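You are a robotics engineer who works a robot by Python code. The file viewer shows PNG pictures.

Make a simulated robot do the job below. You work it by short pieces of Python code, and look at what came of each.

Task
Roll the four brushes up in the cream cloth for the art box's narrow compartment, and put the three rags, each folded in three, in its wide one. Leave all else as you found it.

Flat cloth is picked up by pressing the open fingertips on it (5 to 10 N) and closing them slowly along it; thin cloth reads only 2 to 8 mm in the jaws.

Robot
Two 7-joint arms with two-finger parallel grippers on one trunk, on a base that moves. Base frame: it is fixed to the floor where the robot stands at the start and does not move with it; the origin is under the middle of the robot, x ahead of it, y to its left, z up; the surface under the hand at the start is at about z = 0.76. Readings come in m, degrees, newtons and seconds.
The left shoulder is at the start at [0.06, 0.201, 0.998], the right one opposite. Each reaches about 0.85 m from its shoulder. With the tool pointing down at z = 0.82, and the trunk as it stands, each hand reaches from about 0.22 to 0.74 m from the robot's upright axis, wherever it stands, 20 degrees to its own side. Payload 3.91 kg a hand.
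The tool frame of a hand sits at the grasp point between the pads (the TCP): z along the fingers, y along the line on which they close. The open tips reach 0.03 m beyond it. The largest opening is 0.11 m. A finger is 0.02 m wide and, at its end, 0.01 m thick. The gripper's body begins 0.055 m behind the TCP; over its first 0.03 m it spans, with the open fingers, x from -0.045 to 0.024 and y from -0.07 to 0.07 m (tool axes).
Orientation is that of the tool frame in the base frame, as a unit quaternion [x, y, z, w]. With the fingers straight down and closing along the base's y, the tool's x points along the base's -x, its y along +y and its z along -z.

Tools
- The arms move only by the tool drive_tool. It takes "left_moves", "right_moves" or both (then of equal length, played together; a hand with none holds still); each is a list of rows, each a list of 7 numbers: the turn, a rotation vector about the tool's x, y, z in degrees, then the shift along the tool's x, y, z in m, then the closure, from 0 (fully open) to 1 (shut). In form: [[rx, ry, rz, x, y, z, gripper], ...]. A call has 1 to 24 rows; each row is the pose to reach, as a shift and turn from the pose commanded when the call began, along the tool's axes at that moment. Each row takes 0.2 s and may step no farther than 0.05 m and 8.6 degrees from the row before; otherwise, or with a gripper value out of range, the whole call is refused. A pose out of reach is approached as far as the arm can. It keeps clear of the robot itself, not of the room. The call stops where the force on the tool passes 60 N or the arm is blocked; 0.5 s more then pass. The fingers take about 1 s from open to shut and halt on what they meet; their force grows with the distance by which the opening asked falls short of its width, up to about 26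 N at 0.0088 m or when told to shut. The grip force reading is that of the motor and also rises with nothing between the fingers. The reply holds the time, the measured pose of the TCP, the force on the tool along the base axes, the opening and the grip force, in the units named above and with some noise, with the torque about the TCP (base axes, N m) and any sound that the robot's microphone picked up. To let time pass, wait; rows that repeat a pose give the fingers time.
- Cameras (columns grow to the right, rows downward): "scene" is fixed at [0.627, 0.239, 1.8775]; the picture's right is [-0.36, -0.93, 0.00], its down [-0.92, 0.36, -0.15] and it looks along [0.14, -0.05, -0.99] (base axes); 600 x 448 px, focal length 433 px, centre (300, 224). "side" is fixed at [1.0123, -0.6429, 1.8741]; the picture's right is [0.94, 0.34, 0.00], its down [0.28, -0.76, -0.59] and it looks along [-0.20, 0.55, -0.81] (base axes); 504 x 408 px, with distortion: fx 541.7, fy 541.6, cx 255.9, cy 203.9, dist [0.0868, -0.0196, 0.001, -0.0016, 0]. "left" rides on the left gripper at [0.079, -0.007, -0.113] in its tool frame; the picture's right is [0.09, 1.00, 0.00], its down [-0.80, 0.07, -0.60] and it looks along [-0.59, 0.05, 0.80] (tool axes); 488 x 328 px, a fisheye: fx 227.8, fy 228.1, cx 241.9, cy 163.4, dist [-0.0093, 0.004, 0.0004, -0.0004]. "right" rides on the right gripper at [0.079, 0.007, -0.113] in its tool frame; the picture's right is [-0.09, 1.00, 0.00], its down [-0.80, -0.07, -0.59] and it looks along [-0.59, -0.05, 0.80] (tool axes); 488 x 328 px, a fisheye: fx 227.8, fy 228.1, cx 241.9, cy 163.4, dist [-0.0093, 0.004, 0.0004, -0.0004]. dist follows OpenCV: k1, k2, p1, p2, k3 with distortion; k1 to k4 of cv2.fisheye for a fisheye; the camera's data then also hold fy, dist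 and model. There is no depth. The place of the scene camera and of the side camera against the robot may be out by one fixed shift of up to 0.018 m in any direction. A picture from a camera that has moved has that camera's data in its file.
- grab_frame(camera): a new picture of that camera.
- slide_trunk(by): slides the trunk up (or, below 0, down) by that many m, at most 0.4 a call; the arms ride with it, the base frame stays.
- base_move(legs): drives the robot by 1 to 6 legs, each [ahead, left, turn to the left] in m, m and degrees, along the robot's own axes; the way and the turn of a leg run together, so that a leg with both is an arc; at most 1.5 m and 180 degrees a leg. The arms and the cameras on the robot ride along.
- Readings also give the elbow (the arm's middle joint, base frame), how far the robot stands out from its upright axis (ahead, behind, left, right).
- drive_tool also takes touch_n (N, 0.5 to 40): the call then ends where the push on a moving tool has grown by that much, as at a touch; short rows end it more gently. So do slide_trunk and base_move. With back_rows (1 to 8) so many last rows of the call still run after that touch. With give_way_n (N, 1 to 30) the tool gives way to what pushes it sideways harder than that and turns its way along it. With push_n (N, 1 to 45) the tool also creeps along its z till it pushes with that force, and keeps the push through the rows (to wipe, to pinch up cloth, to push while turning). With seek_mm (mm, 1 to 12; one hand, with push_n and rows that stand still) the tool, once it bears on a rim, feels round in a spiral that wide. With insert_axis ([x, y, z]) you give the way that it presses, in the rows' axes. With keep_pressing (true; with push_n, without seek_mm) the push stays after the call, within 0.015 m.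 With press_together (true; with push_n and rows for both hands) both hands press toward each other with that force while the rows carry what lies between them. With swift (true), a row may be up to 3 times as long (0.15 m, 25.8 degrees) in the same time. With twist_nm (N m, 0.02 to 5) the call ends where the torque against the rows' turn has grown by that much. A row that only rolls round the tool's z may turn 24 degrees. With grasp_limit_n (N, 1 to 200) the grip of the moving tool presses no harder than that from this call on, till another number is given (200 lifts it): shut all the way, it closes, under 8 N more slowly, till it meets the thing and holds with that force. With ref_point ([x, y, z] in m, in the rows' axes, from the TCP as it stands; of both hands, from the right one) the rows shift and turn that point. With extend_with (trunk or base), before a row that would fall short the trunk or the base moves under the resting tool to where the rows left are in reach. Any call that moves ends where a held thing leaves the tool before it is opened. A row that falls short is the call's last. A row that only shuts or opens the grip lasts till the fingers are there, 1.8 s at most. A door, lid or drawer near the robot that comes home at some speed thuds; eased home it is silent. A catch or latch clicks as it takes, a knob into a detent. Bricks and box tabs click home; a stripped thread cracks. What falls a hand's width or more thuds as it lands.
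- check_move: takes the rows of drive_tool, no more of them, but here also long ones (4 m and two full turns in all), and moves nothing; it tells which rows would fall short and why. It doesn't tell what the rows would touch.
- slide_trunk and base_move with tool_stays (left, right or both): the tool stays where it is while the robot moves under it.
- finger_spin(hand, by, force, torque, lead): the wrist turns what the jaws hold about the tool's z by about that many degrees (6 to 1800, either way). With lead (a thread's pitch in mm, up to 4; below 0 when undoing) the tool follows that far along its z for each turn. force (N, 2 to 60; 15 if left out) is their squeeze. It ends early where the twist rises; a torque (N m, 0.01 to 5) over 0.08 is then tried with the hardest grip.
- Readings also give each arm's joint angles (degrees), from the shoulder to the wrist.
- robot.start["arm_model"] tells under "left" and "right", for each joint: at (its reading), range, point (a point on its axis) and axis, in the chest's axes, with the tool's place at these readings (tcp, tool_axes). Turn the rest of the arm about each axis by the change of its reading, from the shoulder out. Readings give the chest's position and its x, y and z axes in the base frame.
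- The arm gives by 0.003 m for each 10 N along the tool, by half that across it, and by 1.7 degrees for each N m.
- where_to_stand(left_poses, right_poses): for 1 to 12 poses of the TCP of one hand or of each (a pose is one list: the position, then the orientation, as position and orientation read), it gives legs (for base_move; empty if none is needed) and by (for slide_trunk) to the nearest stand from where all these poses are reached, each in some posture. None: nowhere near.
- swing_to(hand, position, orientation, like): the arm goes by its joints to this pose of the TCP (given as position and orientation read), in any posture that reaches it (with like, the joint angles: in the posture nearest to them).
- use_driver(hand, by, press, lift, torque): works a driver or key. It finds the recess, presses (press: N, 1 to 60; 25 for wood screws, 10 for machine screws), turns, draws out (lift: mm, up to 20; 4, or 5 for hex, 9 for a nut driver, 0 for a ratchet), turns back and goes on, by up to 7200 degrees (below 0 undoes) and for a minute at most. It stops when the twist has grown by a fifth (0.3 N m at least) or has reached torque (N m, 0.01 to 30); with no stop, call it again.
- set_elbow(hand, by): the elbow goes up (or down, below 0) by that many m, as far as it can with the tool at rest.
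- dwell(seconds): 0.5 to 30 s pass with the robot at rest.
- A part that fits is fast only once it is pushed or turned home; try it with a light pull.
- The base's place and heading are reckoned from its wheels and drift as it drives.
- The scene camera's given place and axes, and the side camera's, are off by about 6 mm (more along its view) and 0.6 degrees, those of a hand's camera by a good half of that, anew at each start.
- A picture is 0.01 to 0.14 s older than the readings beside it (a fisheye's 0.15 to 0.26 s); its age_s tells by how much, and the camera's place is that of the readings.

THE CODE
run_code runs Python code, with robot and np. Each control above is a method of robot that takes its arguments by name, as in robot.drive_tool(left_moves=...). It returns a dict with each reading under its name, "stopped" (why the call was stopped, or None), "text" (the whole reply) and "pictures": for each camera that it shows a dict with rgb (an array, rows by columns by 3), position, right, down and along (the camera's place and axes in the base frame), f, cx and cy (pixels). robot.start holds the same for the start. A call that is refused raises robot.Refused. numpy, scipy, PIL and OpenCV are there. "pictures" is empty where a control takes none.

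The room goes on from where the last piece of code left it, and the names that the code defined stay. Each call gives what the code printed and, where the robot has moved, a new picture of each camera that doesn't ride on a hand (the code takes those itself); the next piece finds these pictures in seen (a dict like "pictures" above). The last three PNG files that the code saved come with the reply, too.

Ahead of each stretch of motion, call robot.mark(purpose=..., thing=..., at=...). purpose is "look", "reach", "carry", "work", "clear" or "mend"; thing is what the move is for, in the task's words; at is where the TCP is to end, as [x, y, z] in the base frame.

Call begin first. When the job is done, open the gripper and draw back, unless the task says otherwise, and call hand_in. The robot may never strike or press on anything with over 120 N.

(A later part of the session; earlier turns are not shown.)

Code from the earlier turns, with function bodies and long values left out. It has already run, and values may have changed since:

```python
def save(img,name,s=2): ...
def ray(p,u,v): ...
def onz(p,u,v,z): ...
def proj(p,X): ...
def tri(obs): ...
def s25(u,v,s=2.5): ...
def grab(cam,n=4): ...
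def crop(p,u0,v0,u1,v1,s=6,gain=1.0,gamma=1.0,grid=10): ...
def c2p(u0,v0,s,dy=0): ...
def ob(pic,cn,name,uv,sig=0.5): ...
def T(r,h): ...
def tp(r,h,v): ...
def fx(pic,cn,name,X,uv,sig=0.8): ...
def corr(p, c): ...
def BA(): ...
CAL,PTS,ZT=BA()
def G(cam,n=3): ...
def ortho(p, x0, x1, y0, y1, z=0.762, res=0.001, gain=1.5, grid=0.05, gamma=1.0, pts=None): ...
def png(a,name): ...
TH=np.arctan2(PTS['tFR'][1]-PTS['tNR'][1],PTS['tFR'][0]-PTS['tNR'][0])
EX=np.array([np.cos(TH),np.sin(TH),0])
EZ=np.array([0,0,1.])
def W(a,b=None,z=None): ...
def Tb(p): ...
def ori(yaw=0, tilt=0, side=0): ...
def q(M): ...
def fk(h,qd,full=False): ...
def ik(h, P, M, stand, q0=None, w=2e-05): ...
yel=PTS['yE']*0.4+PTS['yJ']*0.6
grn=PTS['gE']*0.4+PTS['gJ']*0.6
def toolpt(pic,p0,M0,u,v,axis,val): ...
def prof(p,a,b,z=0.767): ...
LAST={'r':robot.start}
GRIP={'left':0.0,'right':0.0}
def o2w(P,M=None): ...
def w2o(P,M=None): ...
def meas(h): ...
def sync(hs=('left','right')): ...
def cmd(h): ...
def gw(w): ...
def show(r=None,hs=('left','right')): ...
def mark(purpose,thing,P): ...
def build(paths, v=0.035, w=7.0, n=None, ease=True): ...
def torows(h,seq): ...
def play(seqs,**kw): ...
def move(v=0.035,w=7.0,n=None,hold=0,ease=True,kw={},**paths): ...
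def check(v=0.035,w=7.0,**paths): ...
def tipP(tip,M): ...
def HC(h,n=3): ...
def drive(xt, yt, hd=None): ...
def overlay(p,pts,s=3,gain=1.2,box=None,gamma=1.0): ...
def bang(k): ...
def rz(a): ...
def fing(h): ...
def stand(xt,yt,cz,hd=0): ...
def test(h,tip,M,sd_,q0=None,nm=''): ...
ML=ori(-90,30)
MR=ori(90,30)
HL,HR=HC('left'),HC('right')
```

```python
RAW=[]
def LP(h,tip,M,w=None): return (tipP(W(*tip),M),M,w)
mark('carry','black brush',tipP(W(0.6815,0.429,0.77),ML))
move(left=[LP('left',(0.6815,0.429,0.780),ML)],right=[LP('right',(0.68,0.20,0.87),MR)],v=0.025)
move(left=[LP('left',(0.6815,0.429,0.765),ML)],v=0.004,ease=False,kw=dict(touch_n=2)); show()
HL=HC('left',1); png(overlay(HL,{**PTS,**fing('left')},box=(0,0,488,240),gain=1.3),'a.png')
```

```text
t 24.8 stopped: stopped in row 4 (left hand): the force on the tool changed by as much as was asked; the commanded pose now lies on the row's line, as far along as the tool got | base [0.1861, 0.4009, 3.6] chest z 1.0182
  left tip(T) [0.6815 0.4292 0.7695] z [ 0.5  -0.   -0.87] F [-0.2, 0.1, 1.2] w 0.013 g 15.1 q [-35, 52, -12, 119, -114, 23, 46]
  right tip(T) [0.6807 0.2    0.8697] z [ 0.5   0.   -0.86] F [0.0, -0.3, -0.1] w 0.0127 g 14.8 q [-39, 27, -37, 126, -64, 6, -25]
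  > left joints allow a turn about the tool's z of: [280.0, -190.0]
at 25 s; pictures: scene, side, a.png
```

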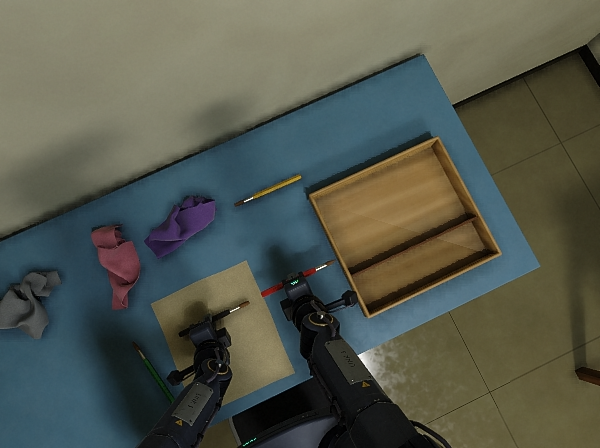

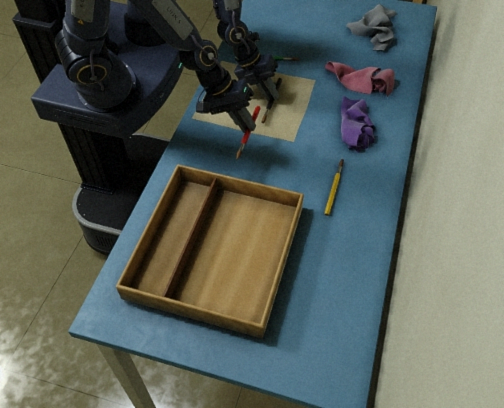

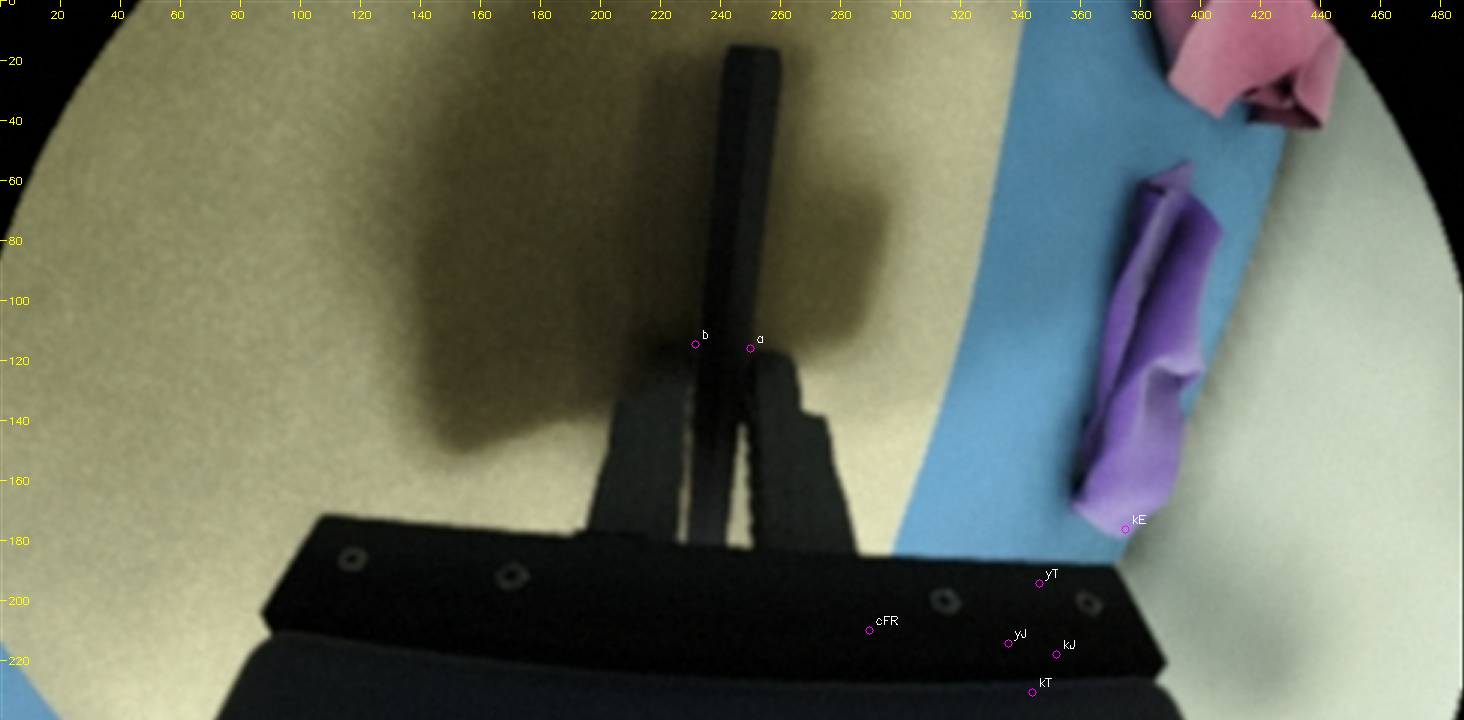

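```python
def updir(M): y=M[:,1]; return y if y[2]>0 else -y
def release_tilt(h,w0=0.013,w1=0.021):
    P,M=cmd(h); P1=P+updir(M)*(w1-w0)/2+0.0005*EZ
    move(**{h:[(P1,M,w1)]},n=2,hold=2); return P1,M
mark('clear','black brush',cmd('left')[0]-0.04*ML[:,2])
P1,_=release_tilt('left'); show(hs=['left'])
Mg=ori(12,0); pre_g=tipP(grn+0.05*EZ,Mg)
mark('reach','green brush',tipP(grn,Mg))
pa=dict(left=[(P1-0.04*ML[:,2],ML,None),LP('left',(0.63,0.53,0.84),ori(-45,14),0.03),(pre_g,Mg,0.034)],
        right=[LP('right',(0.68,0.20,0.87),MR),LP('right',(0.67,0.27,0.86),MR),LP('right',(0.655,0.385,0.83),MR)])
move(**pa); show()
HL,HR=HC('left'),HC('right')
png(overlay(HL,{**PTS,**fing('left'),'g':grn},box=(0,0,488,240),gain=1.3),'a.png'); png(overlay(HR,{**fing('right'),'k':W(0.682,0.429,0.7685),'k2':W(0.682,0.374,0.7685),'k3':W(0.682,0.324,0.7685)},box=(0,0,488,240),gain=1.5),'b.png')
```

```text
t 25.7 stopped: None | base [0.1861, 0.4009, 3.6] chest z 1.0182
  left tip(T) [0.6851 0.4291 0.7718] z [ 0.5   0.   -0.87] F [-0.3, 0.4, 0.2] w 0.0211 g 0.0 q [-36, 52, -13, 118, -112, 22, 44]
  > left joints allow a turn about the tool's z of: [280.0, -190.0]
t 30.5 stopped: None | base [0.1861, 0.4009, 3.6] chest z 1.0182
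  left tip(T) [0.6078 0.5948 0.8171] z [ 0. -0. -1.] F [0.0, 0.1, 0.7] w 0.034 g 0.0 q [-11, 29, -13, 118, -24, 35, 32]
  right tip(T) [0.6559 0.3847 0.8289] z [ 0.5   0.   -0.86] F [0.0, -0.3, -0.1] w 0.0127 g 14.9 q [-67, 52, -37, 119, -50, 8, -2]
  > left joints allow a turn about the tool's z of: [230.0, -200.0]
  > right joints allow a turn about the tool's z of: [290.0, -190.0]
at 31 s; pictures: scene, side, a.png, b.png
```

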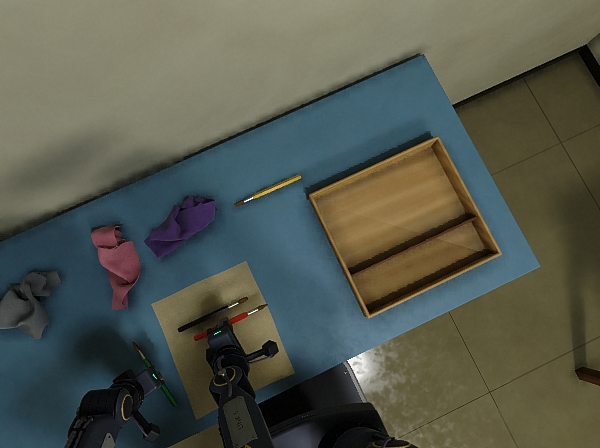

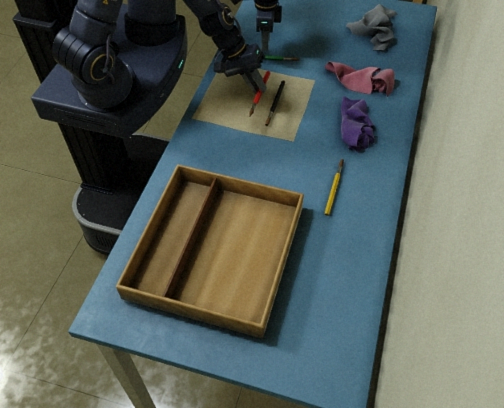

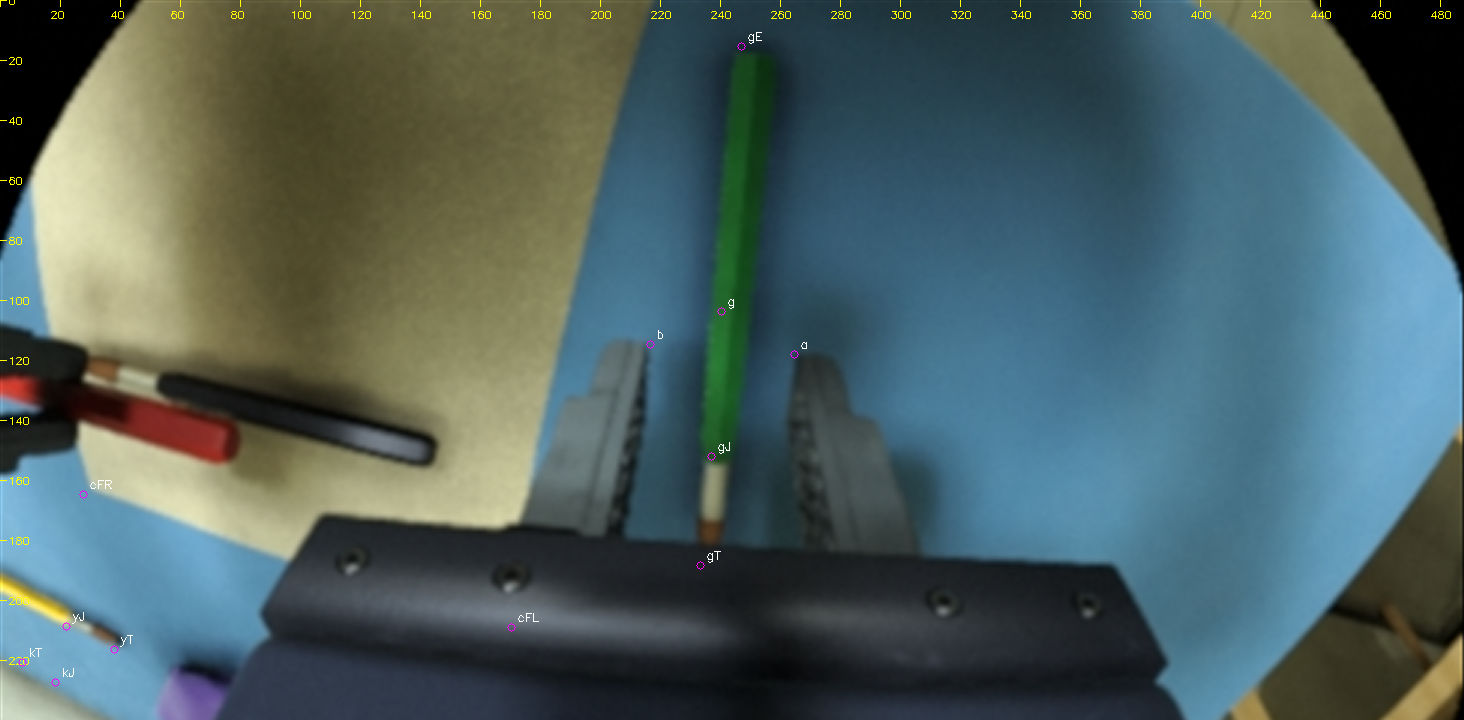

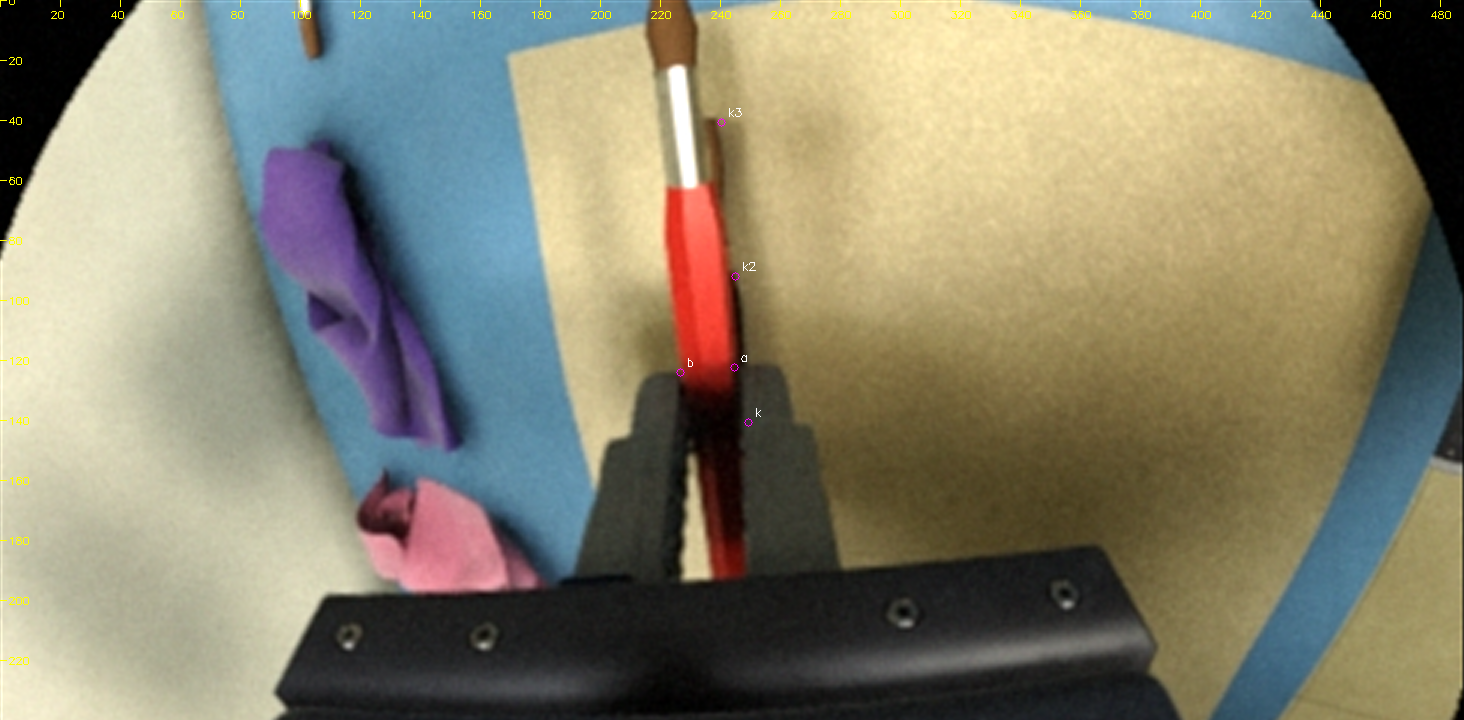

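```python
def orthoT(p,x0,x1,y0,y1,z=0.762,res=0.0005,gain=1.5,grid=0.02,gamma=1.0,pts=None,lab=1):
    pt=dict(p); pt['position']=Tb(p['position'])
    for k in('right','down','along'): pt[k]=Tb(p[k])
    return ortho(pt,x0,x1,y0,y1,z,res,gain,grid,gamma,pts)
S1,D1=G('scene'),G('side')
ims=[orthoT(p,0.62,0.80,0.26,0.56,z=0.7685,gain=g) for p,g in((S1,1.6),(D1,1.3),(HL,1.2),(HR,1.2))]
png(np.vstack([np.hstack(ims[:2]),np.hstack(ims[2:])]),'a.png')
```

```text
at 31 s; pictures: a.png
```

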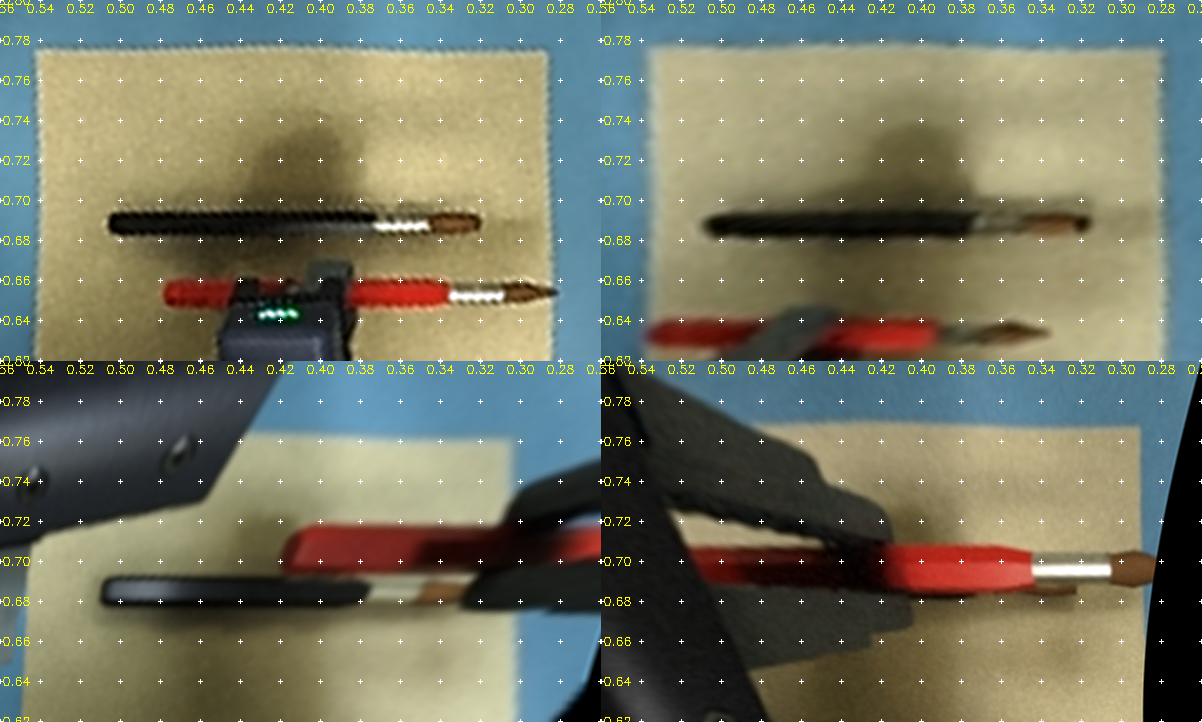

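```python
tg=Tb(grn+0.002*Mg[:,1]); tg[2]=0.7612
mark('carry','red brush',tipP(W(0.672,0.429,0.77),MR))
move(right=[LP('right',(0.666,0.425,0.79),MR),LP('right',(0.672,0.429,0.7700),MR)],left=[LP('left',(tg[0],tg[1],0.78),Mg,0.03),LP('left',tg,Mg,0.03)],v=[0.02,0.008]); show()
P,M=cmd('right'); P1=P+updir(M)*0.004+0.0003*EZ
move(right=[(P1,M,0.021)],left=[(None,None,0.0)],n=2,hold=3,kw=dict(grasp_limit_n=15)); show()
```

```text
t 32.4 stopped: None | base [0.1861, 0.4009, 3.6] chest z 1.0183
  left tip(T) [0.6068 0.5972 0.7603] z [ 0. -0. -1.] F [0.2, 0.1, 0.5] w 0.0311 g 0.1 q [-9, 38, -15, 119, -26, 25, 33]
  right tip(T) [0.6724 0.4288 0.7696] z [ 0.5   0.   -0.86] F [-0.3, 0.0, 0.7] w 0.0127 g 15.4 q [-67, 66, -36, 110, -46, 4, 3]
  > left joints allow a turn about the tool's z of: [240.0, -200.0]
  > right joints allow a turn about the tool's z of: [290.0, -200.0]
t 33.9 stopped: None | base [0.1861, 0.4009, 3.6] chest z 1.0182
  left tip(T) [0.6072 0.597  0.7609] z [-0. -0. -1.] F [-0.1, 0.1, 0.6] w 0.0132 g 11.6 q [-9, 38, -15, 118, -26, 25, 33]
  right tip(T) [0.6759 0.4283 0.7715] z [ 0.5  -0.   -0.87] F [-0.6, -0.1, 0.8] w 0.0208 g 0.2 q [-66, 66, -35, 109, -47, 5, 2]
  > left joints allow a turn about the tool's z of: [240.0, -200.0]
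  > right joints allow a turn about the tool's z of: [290.0, -200.0]
at 34 s; pictures: scene, side
```

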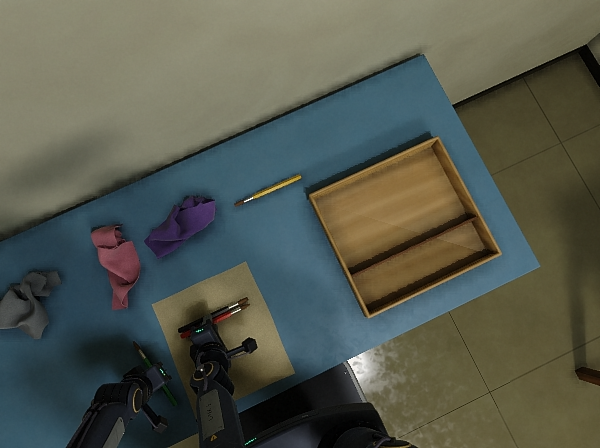

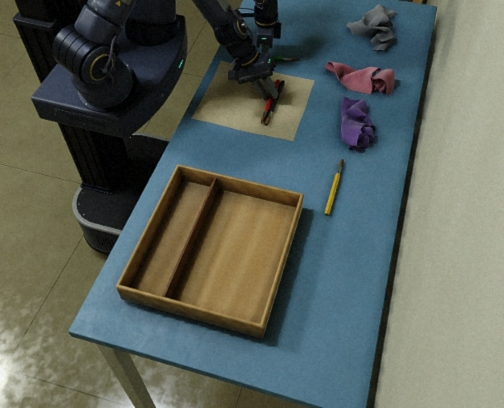

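```python
My=rz(bang('y')-90)@ori(90,6); pre_y=tipP(yel,My)-0.05*My[:,2]
mark('reach','yellow brush',tipP(yel,My))
Pl_,_=cmd('left')
pa=dict(right=[(P1-0.04*MR[:,2],MR,None),LP('right',(0.76,0.27,0.85),ori(90,18),0.03),(pre_y,My,0.032)],
        left=[(Pl_+0.04*EZ,Mg,None),LP('left',(0.62,0.55,0.83),ori(-40,12)),LP('left',(0.645,0.44,0.815),ML)])
move(**pa); show()
HL,HR=HC('left'),HC('right'); S1,D1=G('scene'),G('side')
png(overlay(HR,{**PTS,**fing('right'),'g':yel},box=(0,0,488,240),gain=1.5),'b.png')
ims=[orthoT(p,0.62,0.80,0.26,0.56,z=0.7685,gain=g) for p,g in((S1,1.6),(D1,1.3),(HL,1.2),(HR,1.2))]
png(np.vstack([np.hstack(ims[:2]),np.hstack(ims[2:])]),'a.png')
```

```text
t 38.8 stopped: None | base [0.1861, 0.4009, 3.6] chest z 1.0182
  left tip(T) [0.6455 0.4397 0.8141] z [ 0.5  -0.   -0.87] F [-0.3, 0.2, 0.1] w 0.0132 g 15.2 q [-45, 43, -20, 127, -107, 19, 42]
  right tip(T) [0.9099 0.1519 0.8176] z [ 0.11  0.   -0.99] F [0.1, 0.4, 0.1] w 0.0319 g 0.1 q [3, 67, 4, 40, -26, 68, -84]
  > left joints allow a turn about the tool's z of: [280.0, -140.0]
  > right joints allow a turn about the tool's z of: [270.0, -90.0]
at 39 s; pictures: scene, side, b.png, a.png
```

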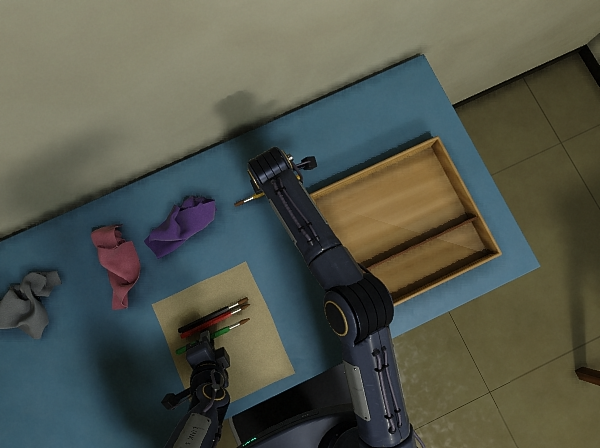

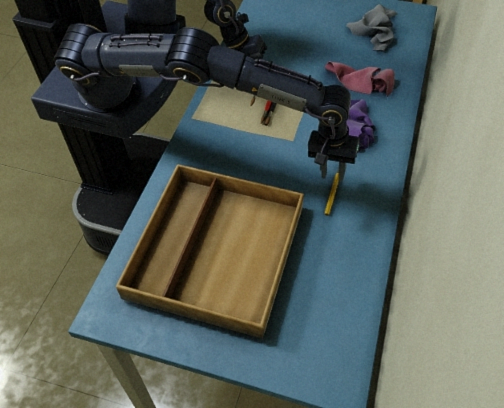

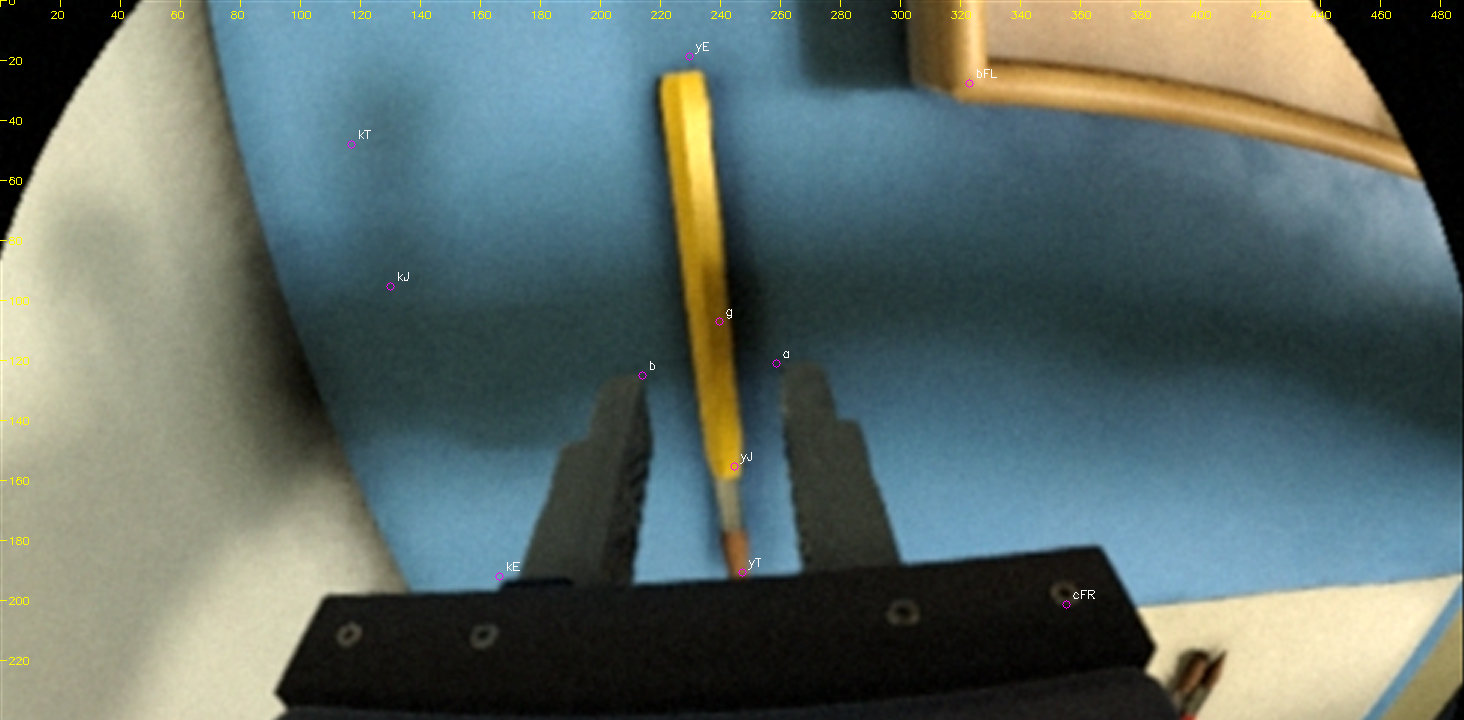

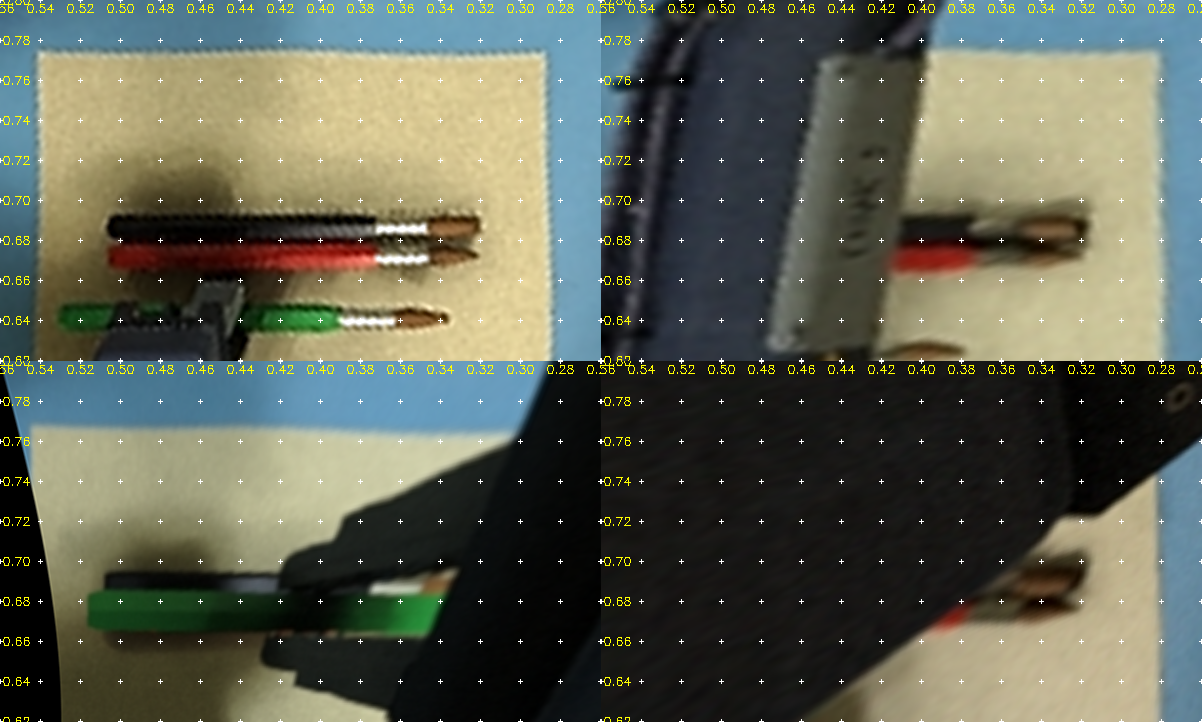

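```python
ty=Tb(yel)+[0.0025,0.003,0]; ty[2]=0.7628
mark('carry','green brush',tipP(W(0.657,0.431,0.77),ML))
move(left=[LP('left',(0.652,0.431,0.785),ML),LP('left',(0.6565,0.431,0.7702),ML)],right=[LP('right',(ty[0]-0.002,ty[1],0.78),My,0.028),LP('right',ty,My,0.028)],v=[0.018,0.008]); show()
P,M=cmd('left'); P1=P+updir(M)*0.004+0.0003*EZ
move(left=[(P1,M,0.021)],right=[(None,None,0.0)],n=2,hold=3,kw=dict(grasp_limit_n=15)); show()
```

```text
t 40.3 stopped: None | base [0.1861, 0.4009, 3.6] chest z 1.0182
  left tip(T) [0.6568 0.4313 0.7697] z [ 0.5  -0.   -0.87] F [-0.2, 0.2, -0.1] w 0.0132 g 15.3 q [-37, 51, -12, 124, -120, 24, 54]
  right tip(T) [0.918  0.154  0.7632] z [ 0.11  0.   -0.99] F [0.5, 0.0, 0.1] w 0.0289 g 0.1 q [4, 74, 4, 36, -26, 65, -84]
  > left joints allow a turn about the tool's z of: [280.0, -190.0]
  > right joints allow a turn about the tool's z of: [270.0, -90.0]
t 41.9 stopped: None | base [0.1861, 0.4009, 3.6] chest z 1.0183
  left tip(T) [0.6603 0.4312 0.7719] z [ 0.5  -0.   -0.87] F [-0.2, 0.4, 0.3] w 0.0211 g 0.1 q [-38, 51, -13, 123, -118, 23, 52]
  right tip(T) [0.9182 0.1544 0.7634] z [ 0.11  0.   -0.99] F [0.0, -0.1, 0.6] w 0.013 g 13.2 q [4, 74, 4, 36, -26, 65, -84]
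  > left joints allow a turn about the tool's z of: [280.0, -190.0]
  > right joints allow a turn about the tool's z of: [270.0, -90.0]
at 42 s; pictures: scene, side
```

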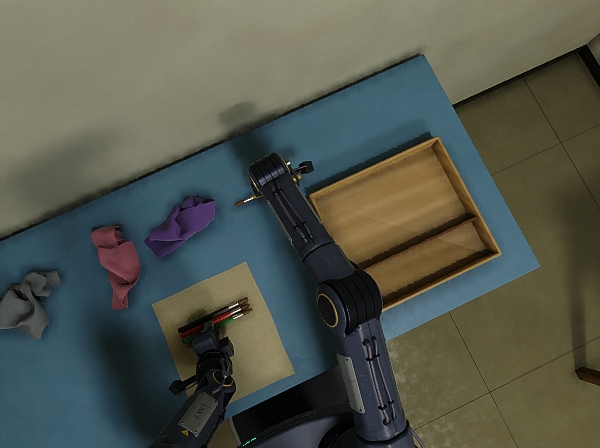

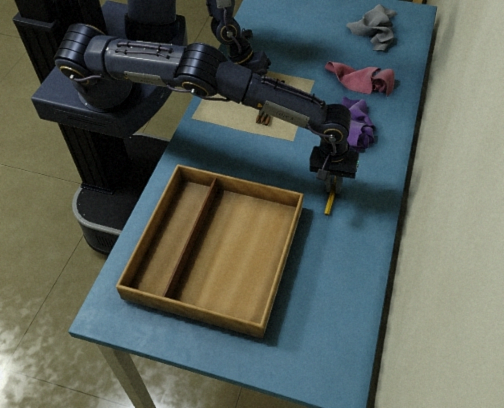

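```python
Pr_,_=cmd('right'); Mv_r=ori(90,0); Mv_l=ori(-90,0)
mark('carry','yellow brush',tipP(W(0.666,0.404,0.777),Mv_r))
move(left=[(P1-0.035*ML[:,2],ML,None),LP('left',(0.68,0.49,0.84),ori(-90,18),0.03)],right=[(Pr_+0.04*EZ-0.004*EX,My,None),LP('right',(0.86,0.21,0.86),ori(90,4))])
drive(0.122,0.405); show()
move(left=[LP('left',(0.755,0.575,0.84),Mv_l,0.036)],right=[LP('right',(0.668,0.36,0.835),Mv_r)]); show()
HL,HR=HC('left'),HC('right'); S1,D1=G('scene'),G('side')
png(overlay(HR,{**PTS,**fing('right')},box=(0,0,488,240),gain=1.5),'b.png')
ims=[orthoT(p,0.62,0.80,0.26,0.56,z=0.7685,gain=g) for p,g in((S1,1.6),(D1,1.3),(HL,1.2),(HR,1.2))]
png(np.vstack([np.hstack(ims[:2]),np.hstack(ims[2:])]),'a.png')
```

```text
t 45.3 stopped: None | base [0.0965, 0.4074, 4.3] chest z 1.0181
  left tip(T) [0.5911 0.5107 0.8376] z [ 0.3   0.   -0.95] F [0.1, 0.3, 0.4] w 0.0311 g 0.0 q [-20, 34, -3, 115, -53, 28, -29]
  right tip(T) [0.7737 0.2332 0.8575] z [ 0.07 -0.   -1.  ] F [0.5, -0.2, -0.3] w 0.013 g 13.5 q [-4, 58, 4, 55, -26, 67, -75]
t 47.9 stopped: None | base [0.0962, 0.4074, 4.3] chest z 1.0182
  left tip(T) [0.7526 0.5756 0.8413] z [ 0.  0. -1.] F [0.2, 0.0, 0.4] w 0.034 g 0.1 q [0, 58, 11, 57, -31, 70, -72]
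  right tip(T) [0.6659 0.3591 0.8352] z [ 0.  0. -1.] F [0.3, 0.2, 0.3] w 0.013 g 13.5 q [-17, 54, 3, 78, -26, 58, -55]
  > left joints allow a turn about the tool's z of: [110.0, -270.0]
  > right joints allow a turn about the tool's z of: [280.0, -130.0]
at 48 s; pictures: scene, side, b.png, a.png
```

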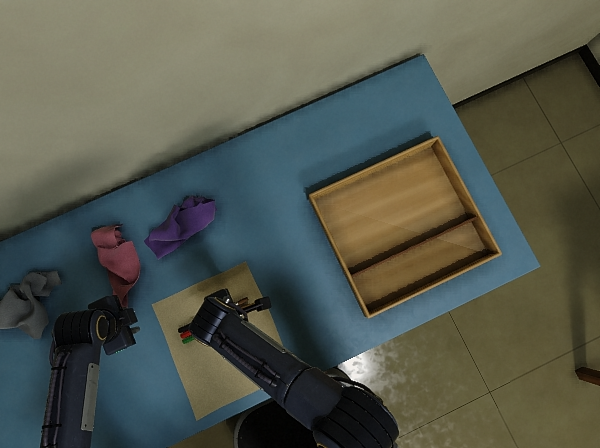

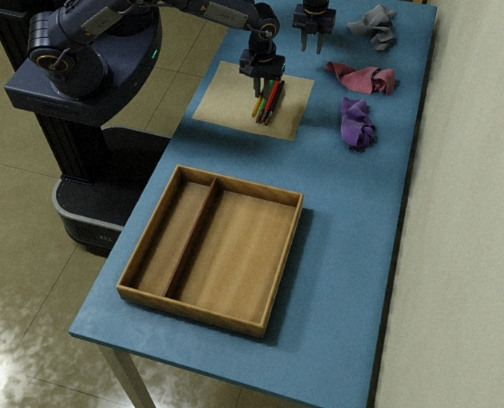

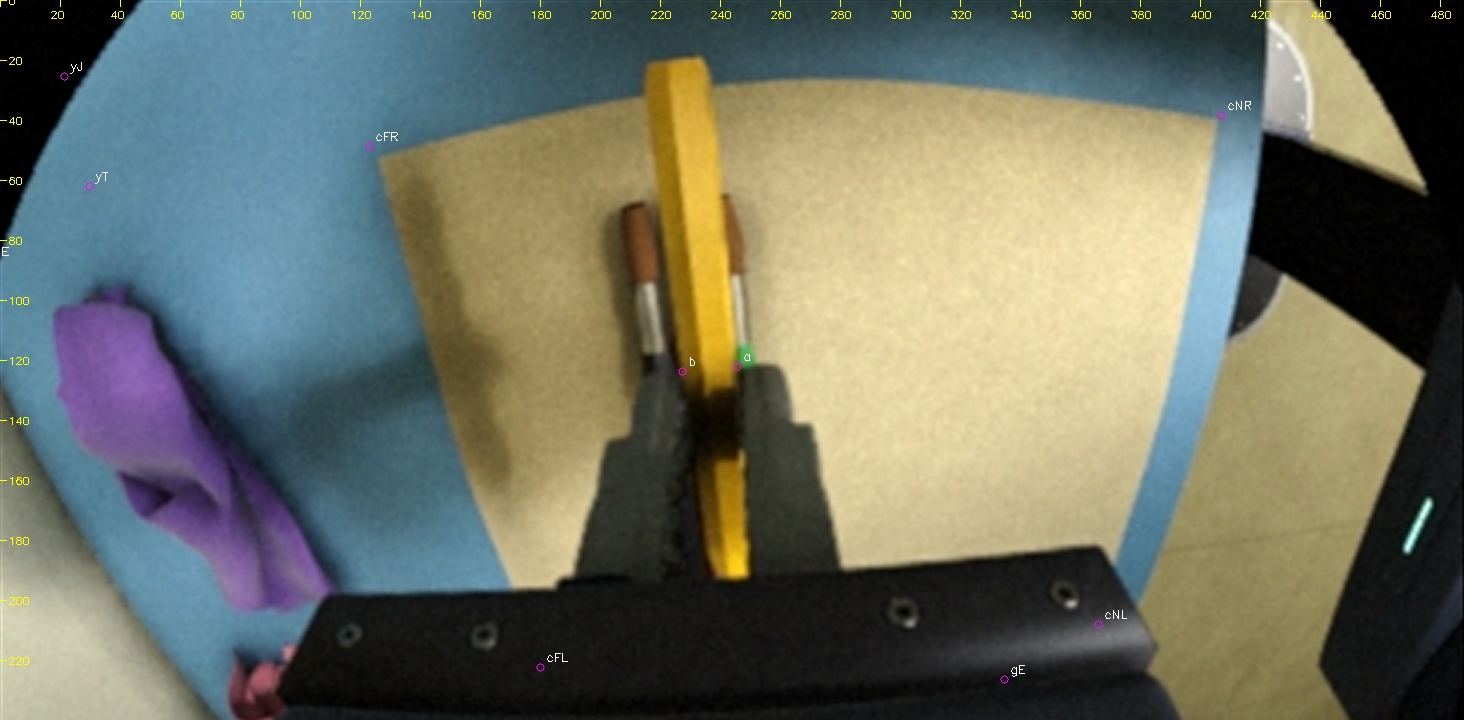

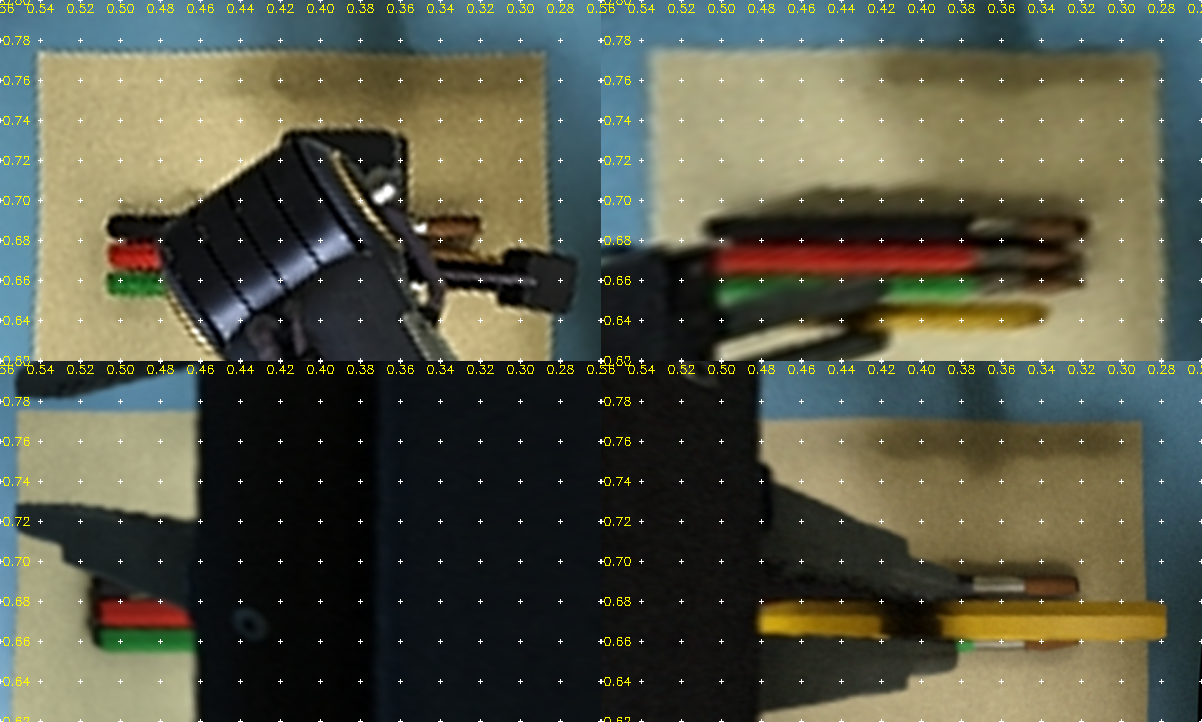

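```python
sync()
move(right=[LP('right',(0.665,0.408,0.787),Mv_r)],v=0.022)
move(right=[LP('right',(0.665,0.408,0.772),Mv_r)],v=0.003,ease=False,kw=dict(touch_n=1.5)); show()
HR=HC('right',1); png(overlay(HR,{**fing('right')},box=(100,0,400,220),gain=1.5),'b.png')
```

```text
t 51.1 stopped: stopped in row 6 (right hand): the force on the tool changed by as much as was asked; the commanded pose now lies on the row's line, as far along as the tool got | base [0.0962, 0.4074, 4.3] chest z 1.0182
  left tip(T) [0.7526 0.5758 0.8411] z [ 0.  0. -1.] F [0.0, -0.1, 0.5] w 0.034 g 0.1 q [0, 58, 11, 57, -31, 70, -72]
  right tip(T) [0.665  0.4084 0.7758] z [ 0.  0. -1.] F [0.3, 0.0, 0.6] w 0.013 g 12.9 q [-20, 63, 3, 74, -26, 54, -50]
  > right joints allow a turn about the tool's z of: [270.0, -140.0]
at 51 s; pictures: scene, side, b.png
```

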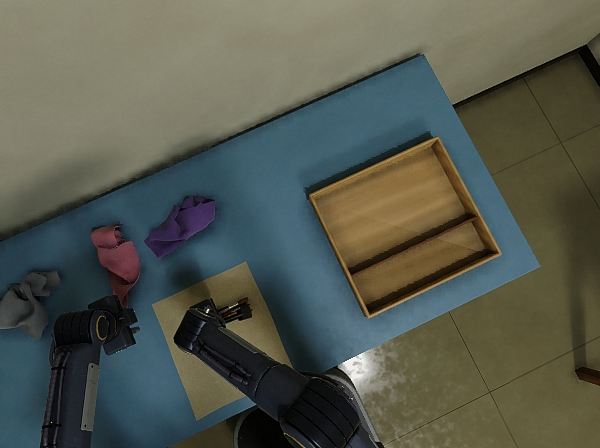

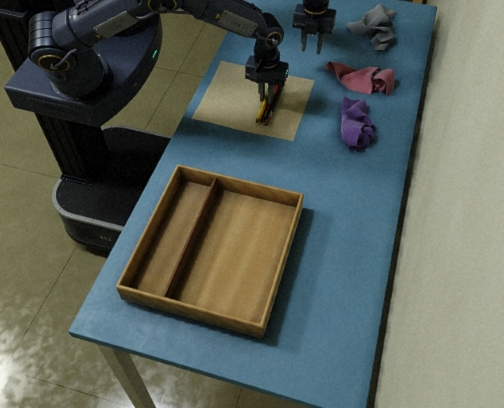

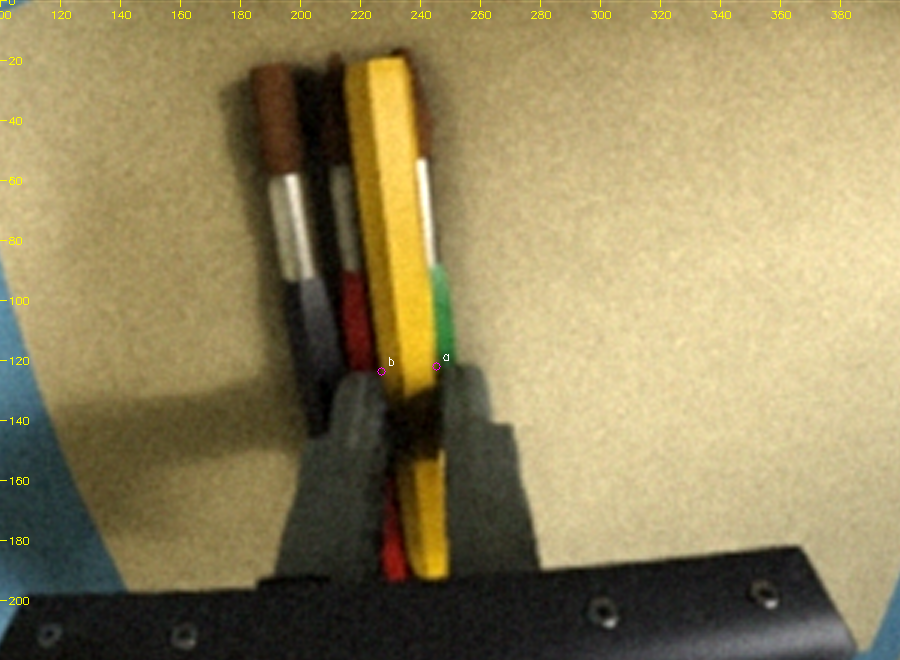

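```python
P,M=cmd('right')
mark('clear','yellow brush',P+0.03*EZ)
move(right=[(P+0.0005*EZ,M,0.024)],n=2,hold=2)
mark('reach','cream cloth',tipP(W(0.752,0.345,0.762),Mv_r))
pa=dict(right=[(P+0.03*EZ,M,None),LP('right',(0.72,0.36,0.815),Mv_r,0.036),LP('right',(0.752,0.345,0.785),Mv_r,0.038)],
        left=[LP('left',(0.753,0.57,0.838),Mv_l),LP('left',(0.752,0.52,0.815),Mv_l,0.038),LP('left',(0.752,0.495,0.785),Mv_l,0.038)])
check(**pa); move(**pa,v=0.025); show()
def look2(box=(100,0,400,220),s=2.5,name='b.png',n=2,gl=1.2,gr=1.4,extra={}):
    global HL,HR
    HL,HR=HC('left',n),HC('right',n)
    png(np.hstack([overlay(HL,{**fing('left'),**extra},box=box,s=s,gain=gl),overlay(HR,{**fing('right'),**extra},box=box,s=s,gain=gr)]),name)
def four(x0,x1,y0,y1,z=0.762,res=0.0005,name='a.png',grid=0.02):
    global S1,D1
    S1,D1=G('scene',2),G('side',2)
    ims=[orthoT(p,x0,x1,y0,y1,z=z,gain=g,res=res,grid=grid) for p,g in((S1,1.6),(D1,1.3),(HL,1.2),(HR,1.3))]
    png(np.vstack([np.hstack(ims[:2]),np.hstack(ims[2:])]),name)
look2(); four(0.62,0.82,0.26,0.58)
```

```text
6 rows: every row is in reach
t 54.1 stopped: None | base [0.0962, 0.4074, 4.3] chest z 1.0183
  left tip(T) [0.7522 0.4946 0.7852] z [ 0.  0. -1.] F [-0.2, 0.0, 0.4] w 0.037 g 0.0 q [-6, 68, 10, 55, -32, 65, -64]
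  right tip(T) [0.7518 0.3441 0.7853] z [-0.  0. -1.] F [0.1, 0.0, 0.4] w 0.0367 g 0.1 q [-12, 69, 4, 52, -26, 65, -64]
  > left joints allow a turn about the tool's z of: [110.0, -270.0]
  > right joints allow a turn about the tool's z of: [260.0, -120.0]
at 54 s; pictures: scene, side, b.png, a.png
```

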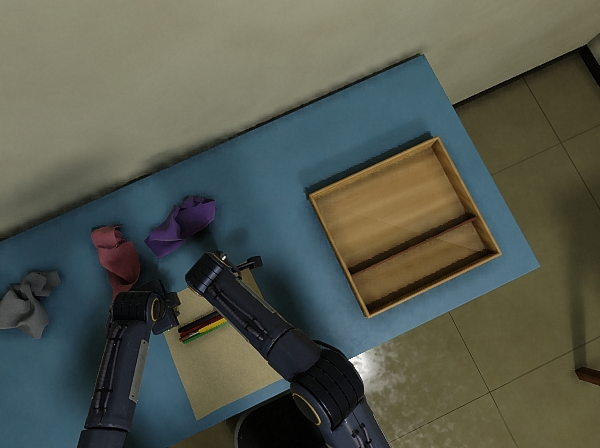

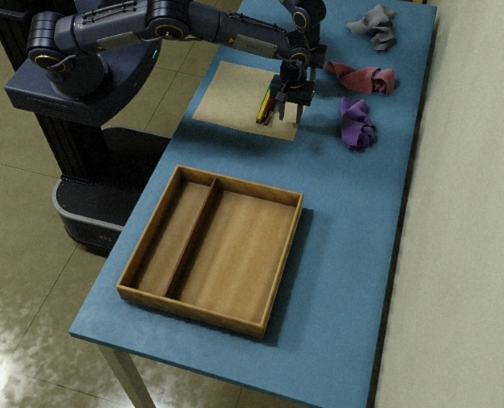

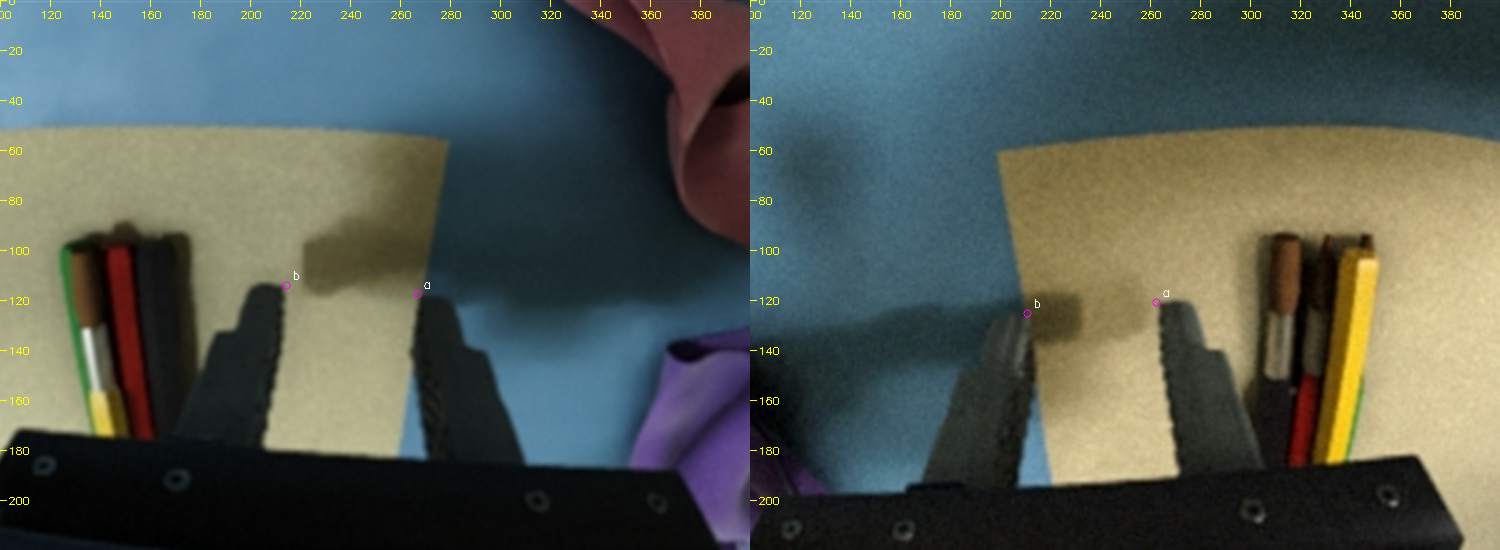

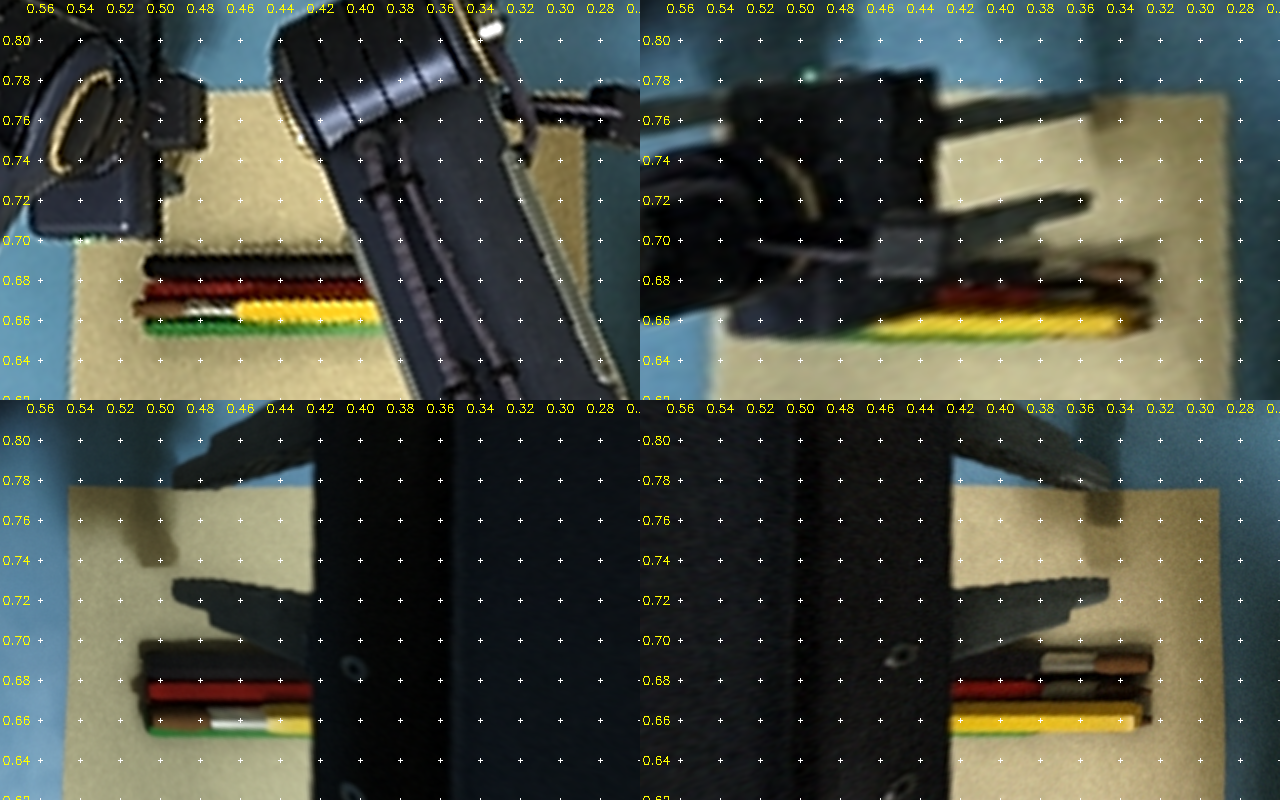

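```python
move(left=[LP('left',(0.7505,0.495,0.766),Mv_l),LP('left',(0.7505,0.495,0.7612),Mv_l)],right=[LP('right',(0.7505,0.345,0.766),Mv_r),LP('right',(0.7505,0.345,0.7612),Mv_r)],v=[0.012,0.003],ease=False); show()
mark('work','cream cloth',tipP(W(0.734,0.345,0.762),Mv_r))
s=build({h:[(cmd(h)[0]-0.0165*EX,None,0.0)] for h in('left','right')},n=9,ease=False)
for h in s: s[h]=[(*cmd(h),GRIP[h])]*3+s[h]+[s[h][-1]]*2
play(s,push_n=6,grasp_limit_n=200); show()
look2()
```

```text
t 55.3 stopped: None | base [0.0962, 0.4074, 4.3] chest z 1.0182
  left tip(T) [0.7511 0.4951 0.7613] z [ 0.  0. -1.] F [-0.4, -0.1, 0.3] w 0.037 g 0.0 q [-6, 70, 9, 55, -32, 63, -64]
  right tip(T) [0.7509 0.3444 0.7616] z [-0.  0. -1.] F [0.0, 0.0, 0.7] w 0.0367 g 0.2 q [-11, 71, 3, 53, -26, 63, -64]
  > left joints allow a turn about the tool's z of: [120.0, -270.0]
  > right joints allow a turn about the tool's z of: [260.0, -120.0]
t 58.2 stopped: None | base [0.0962, 0.4074, 4.3] chest z 1.0183
  left tip(T) [0.7355 0.4946 0.761 ] z [ 0.01 -0.   -1.  ] F [1.6, -0.3, 5.9] w 0.007 g 10.5 q [-6, 67, 9, 61, -33, 60, -62]
  right tip(T) [0.7356 0.3449 0.7613] z [ 0.  0. -1.] F [1.5, 0.4, 5.7] w 0.0024 g 2.9 q [-11, 69, 3, 58, -26, 60, -62]
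  > left joints allow a turn about the tool's z of: [120.0, -270.0]
  > right joints allow a turn about the tool's z of: [270.0, -120.0]
at 58 s; pictures: scene, side, b.png
```

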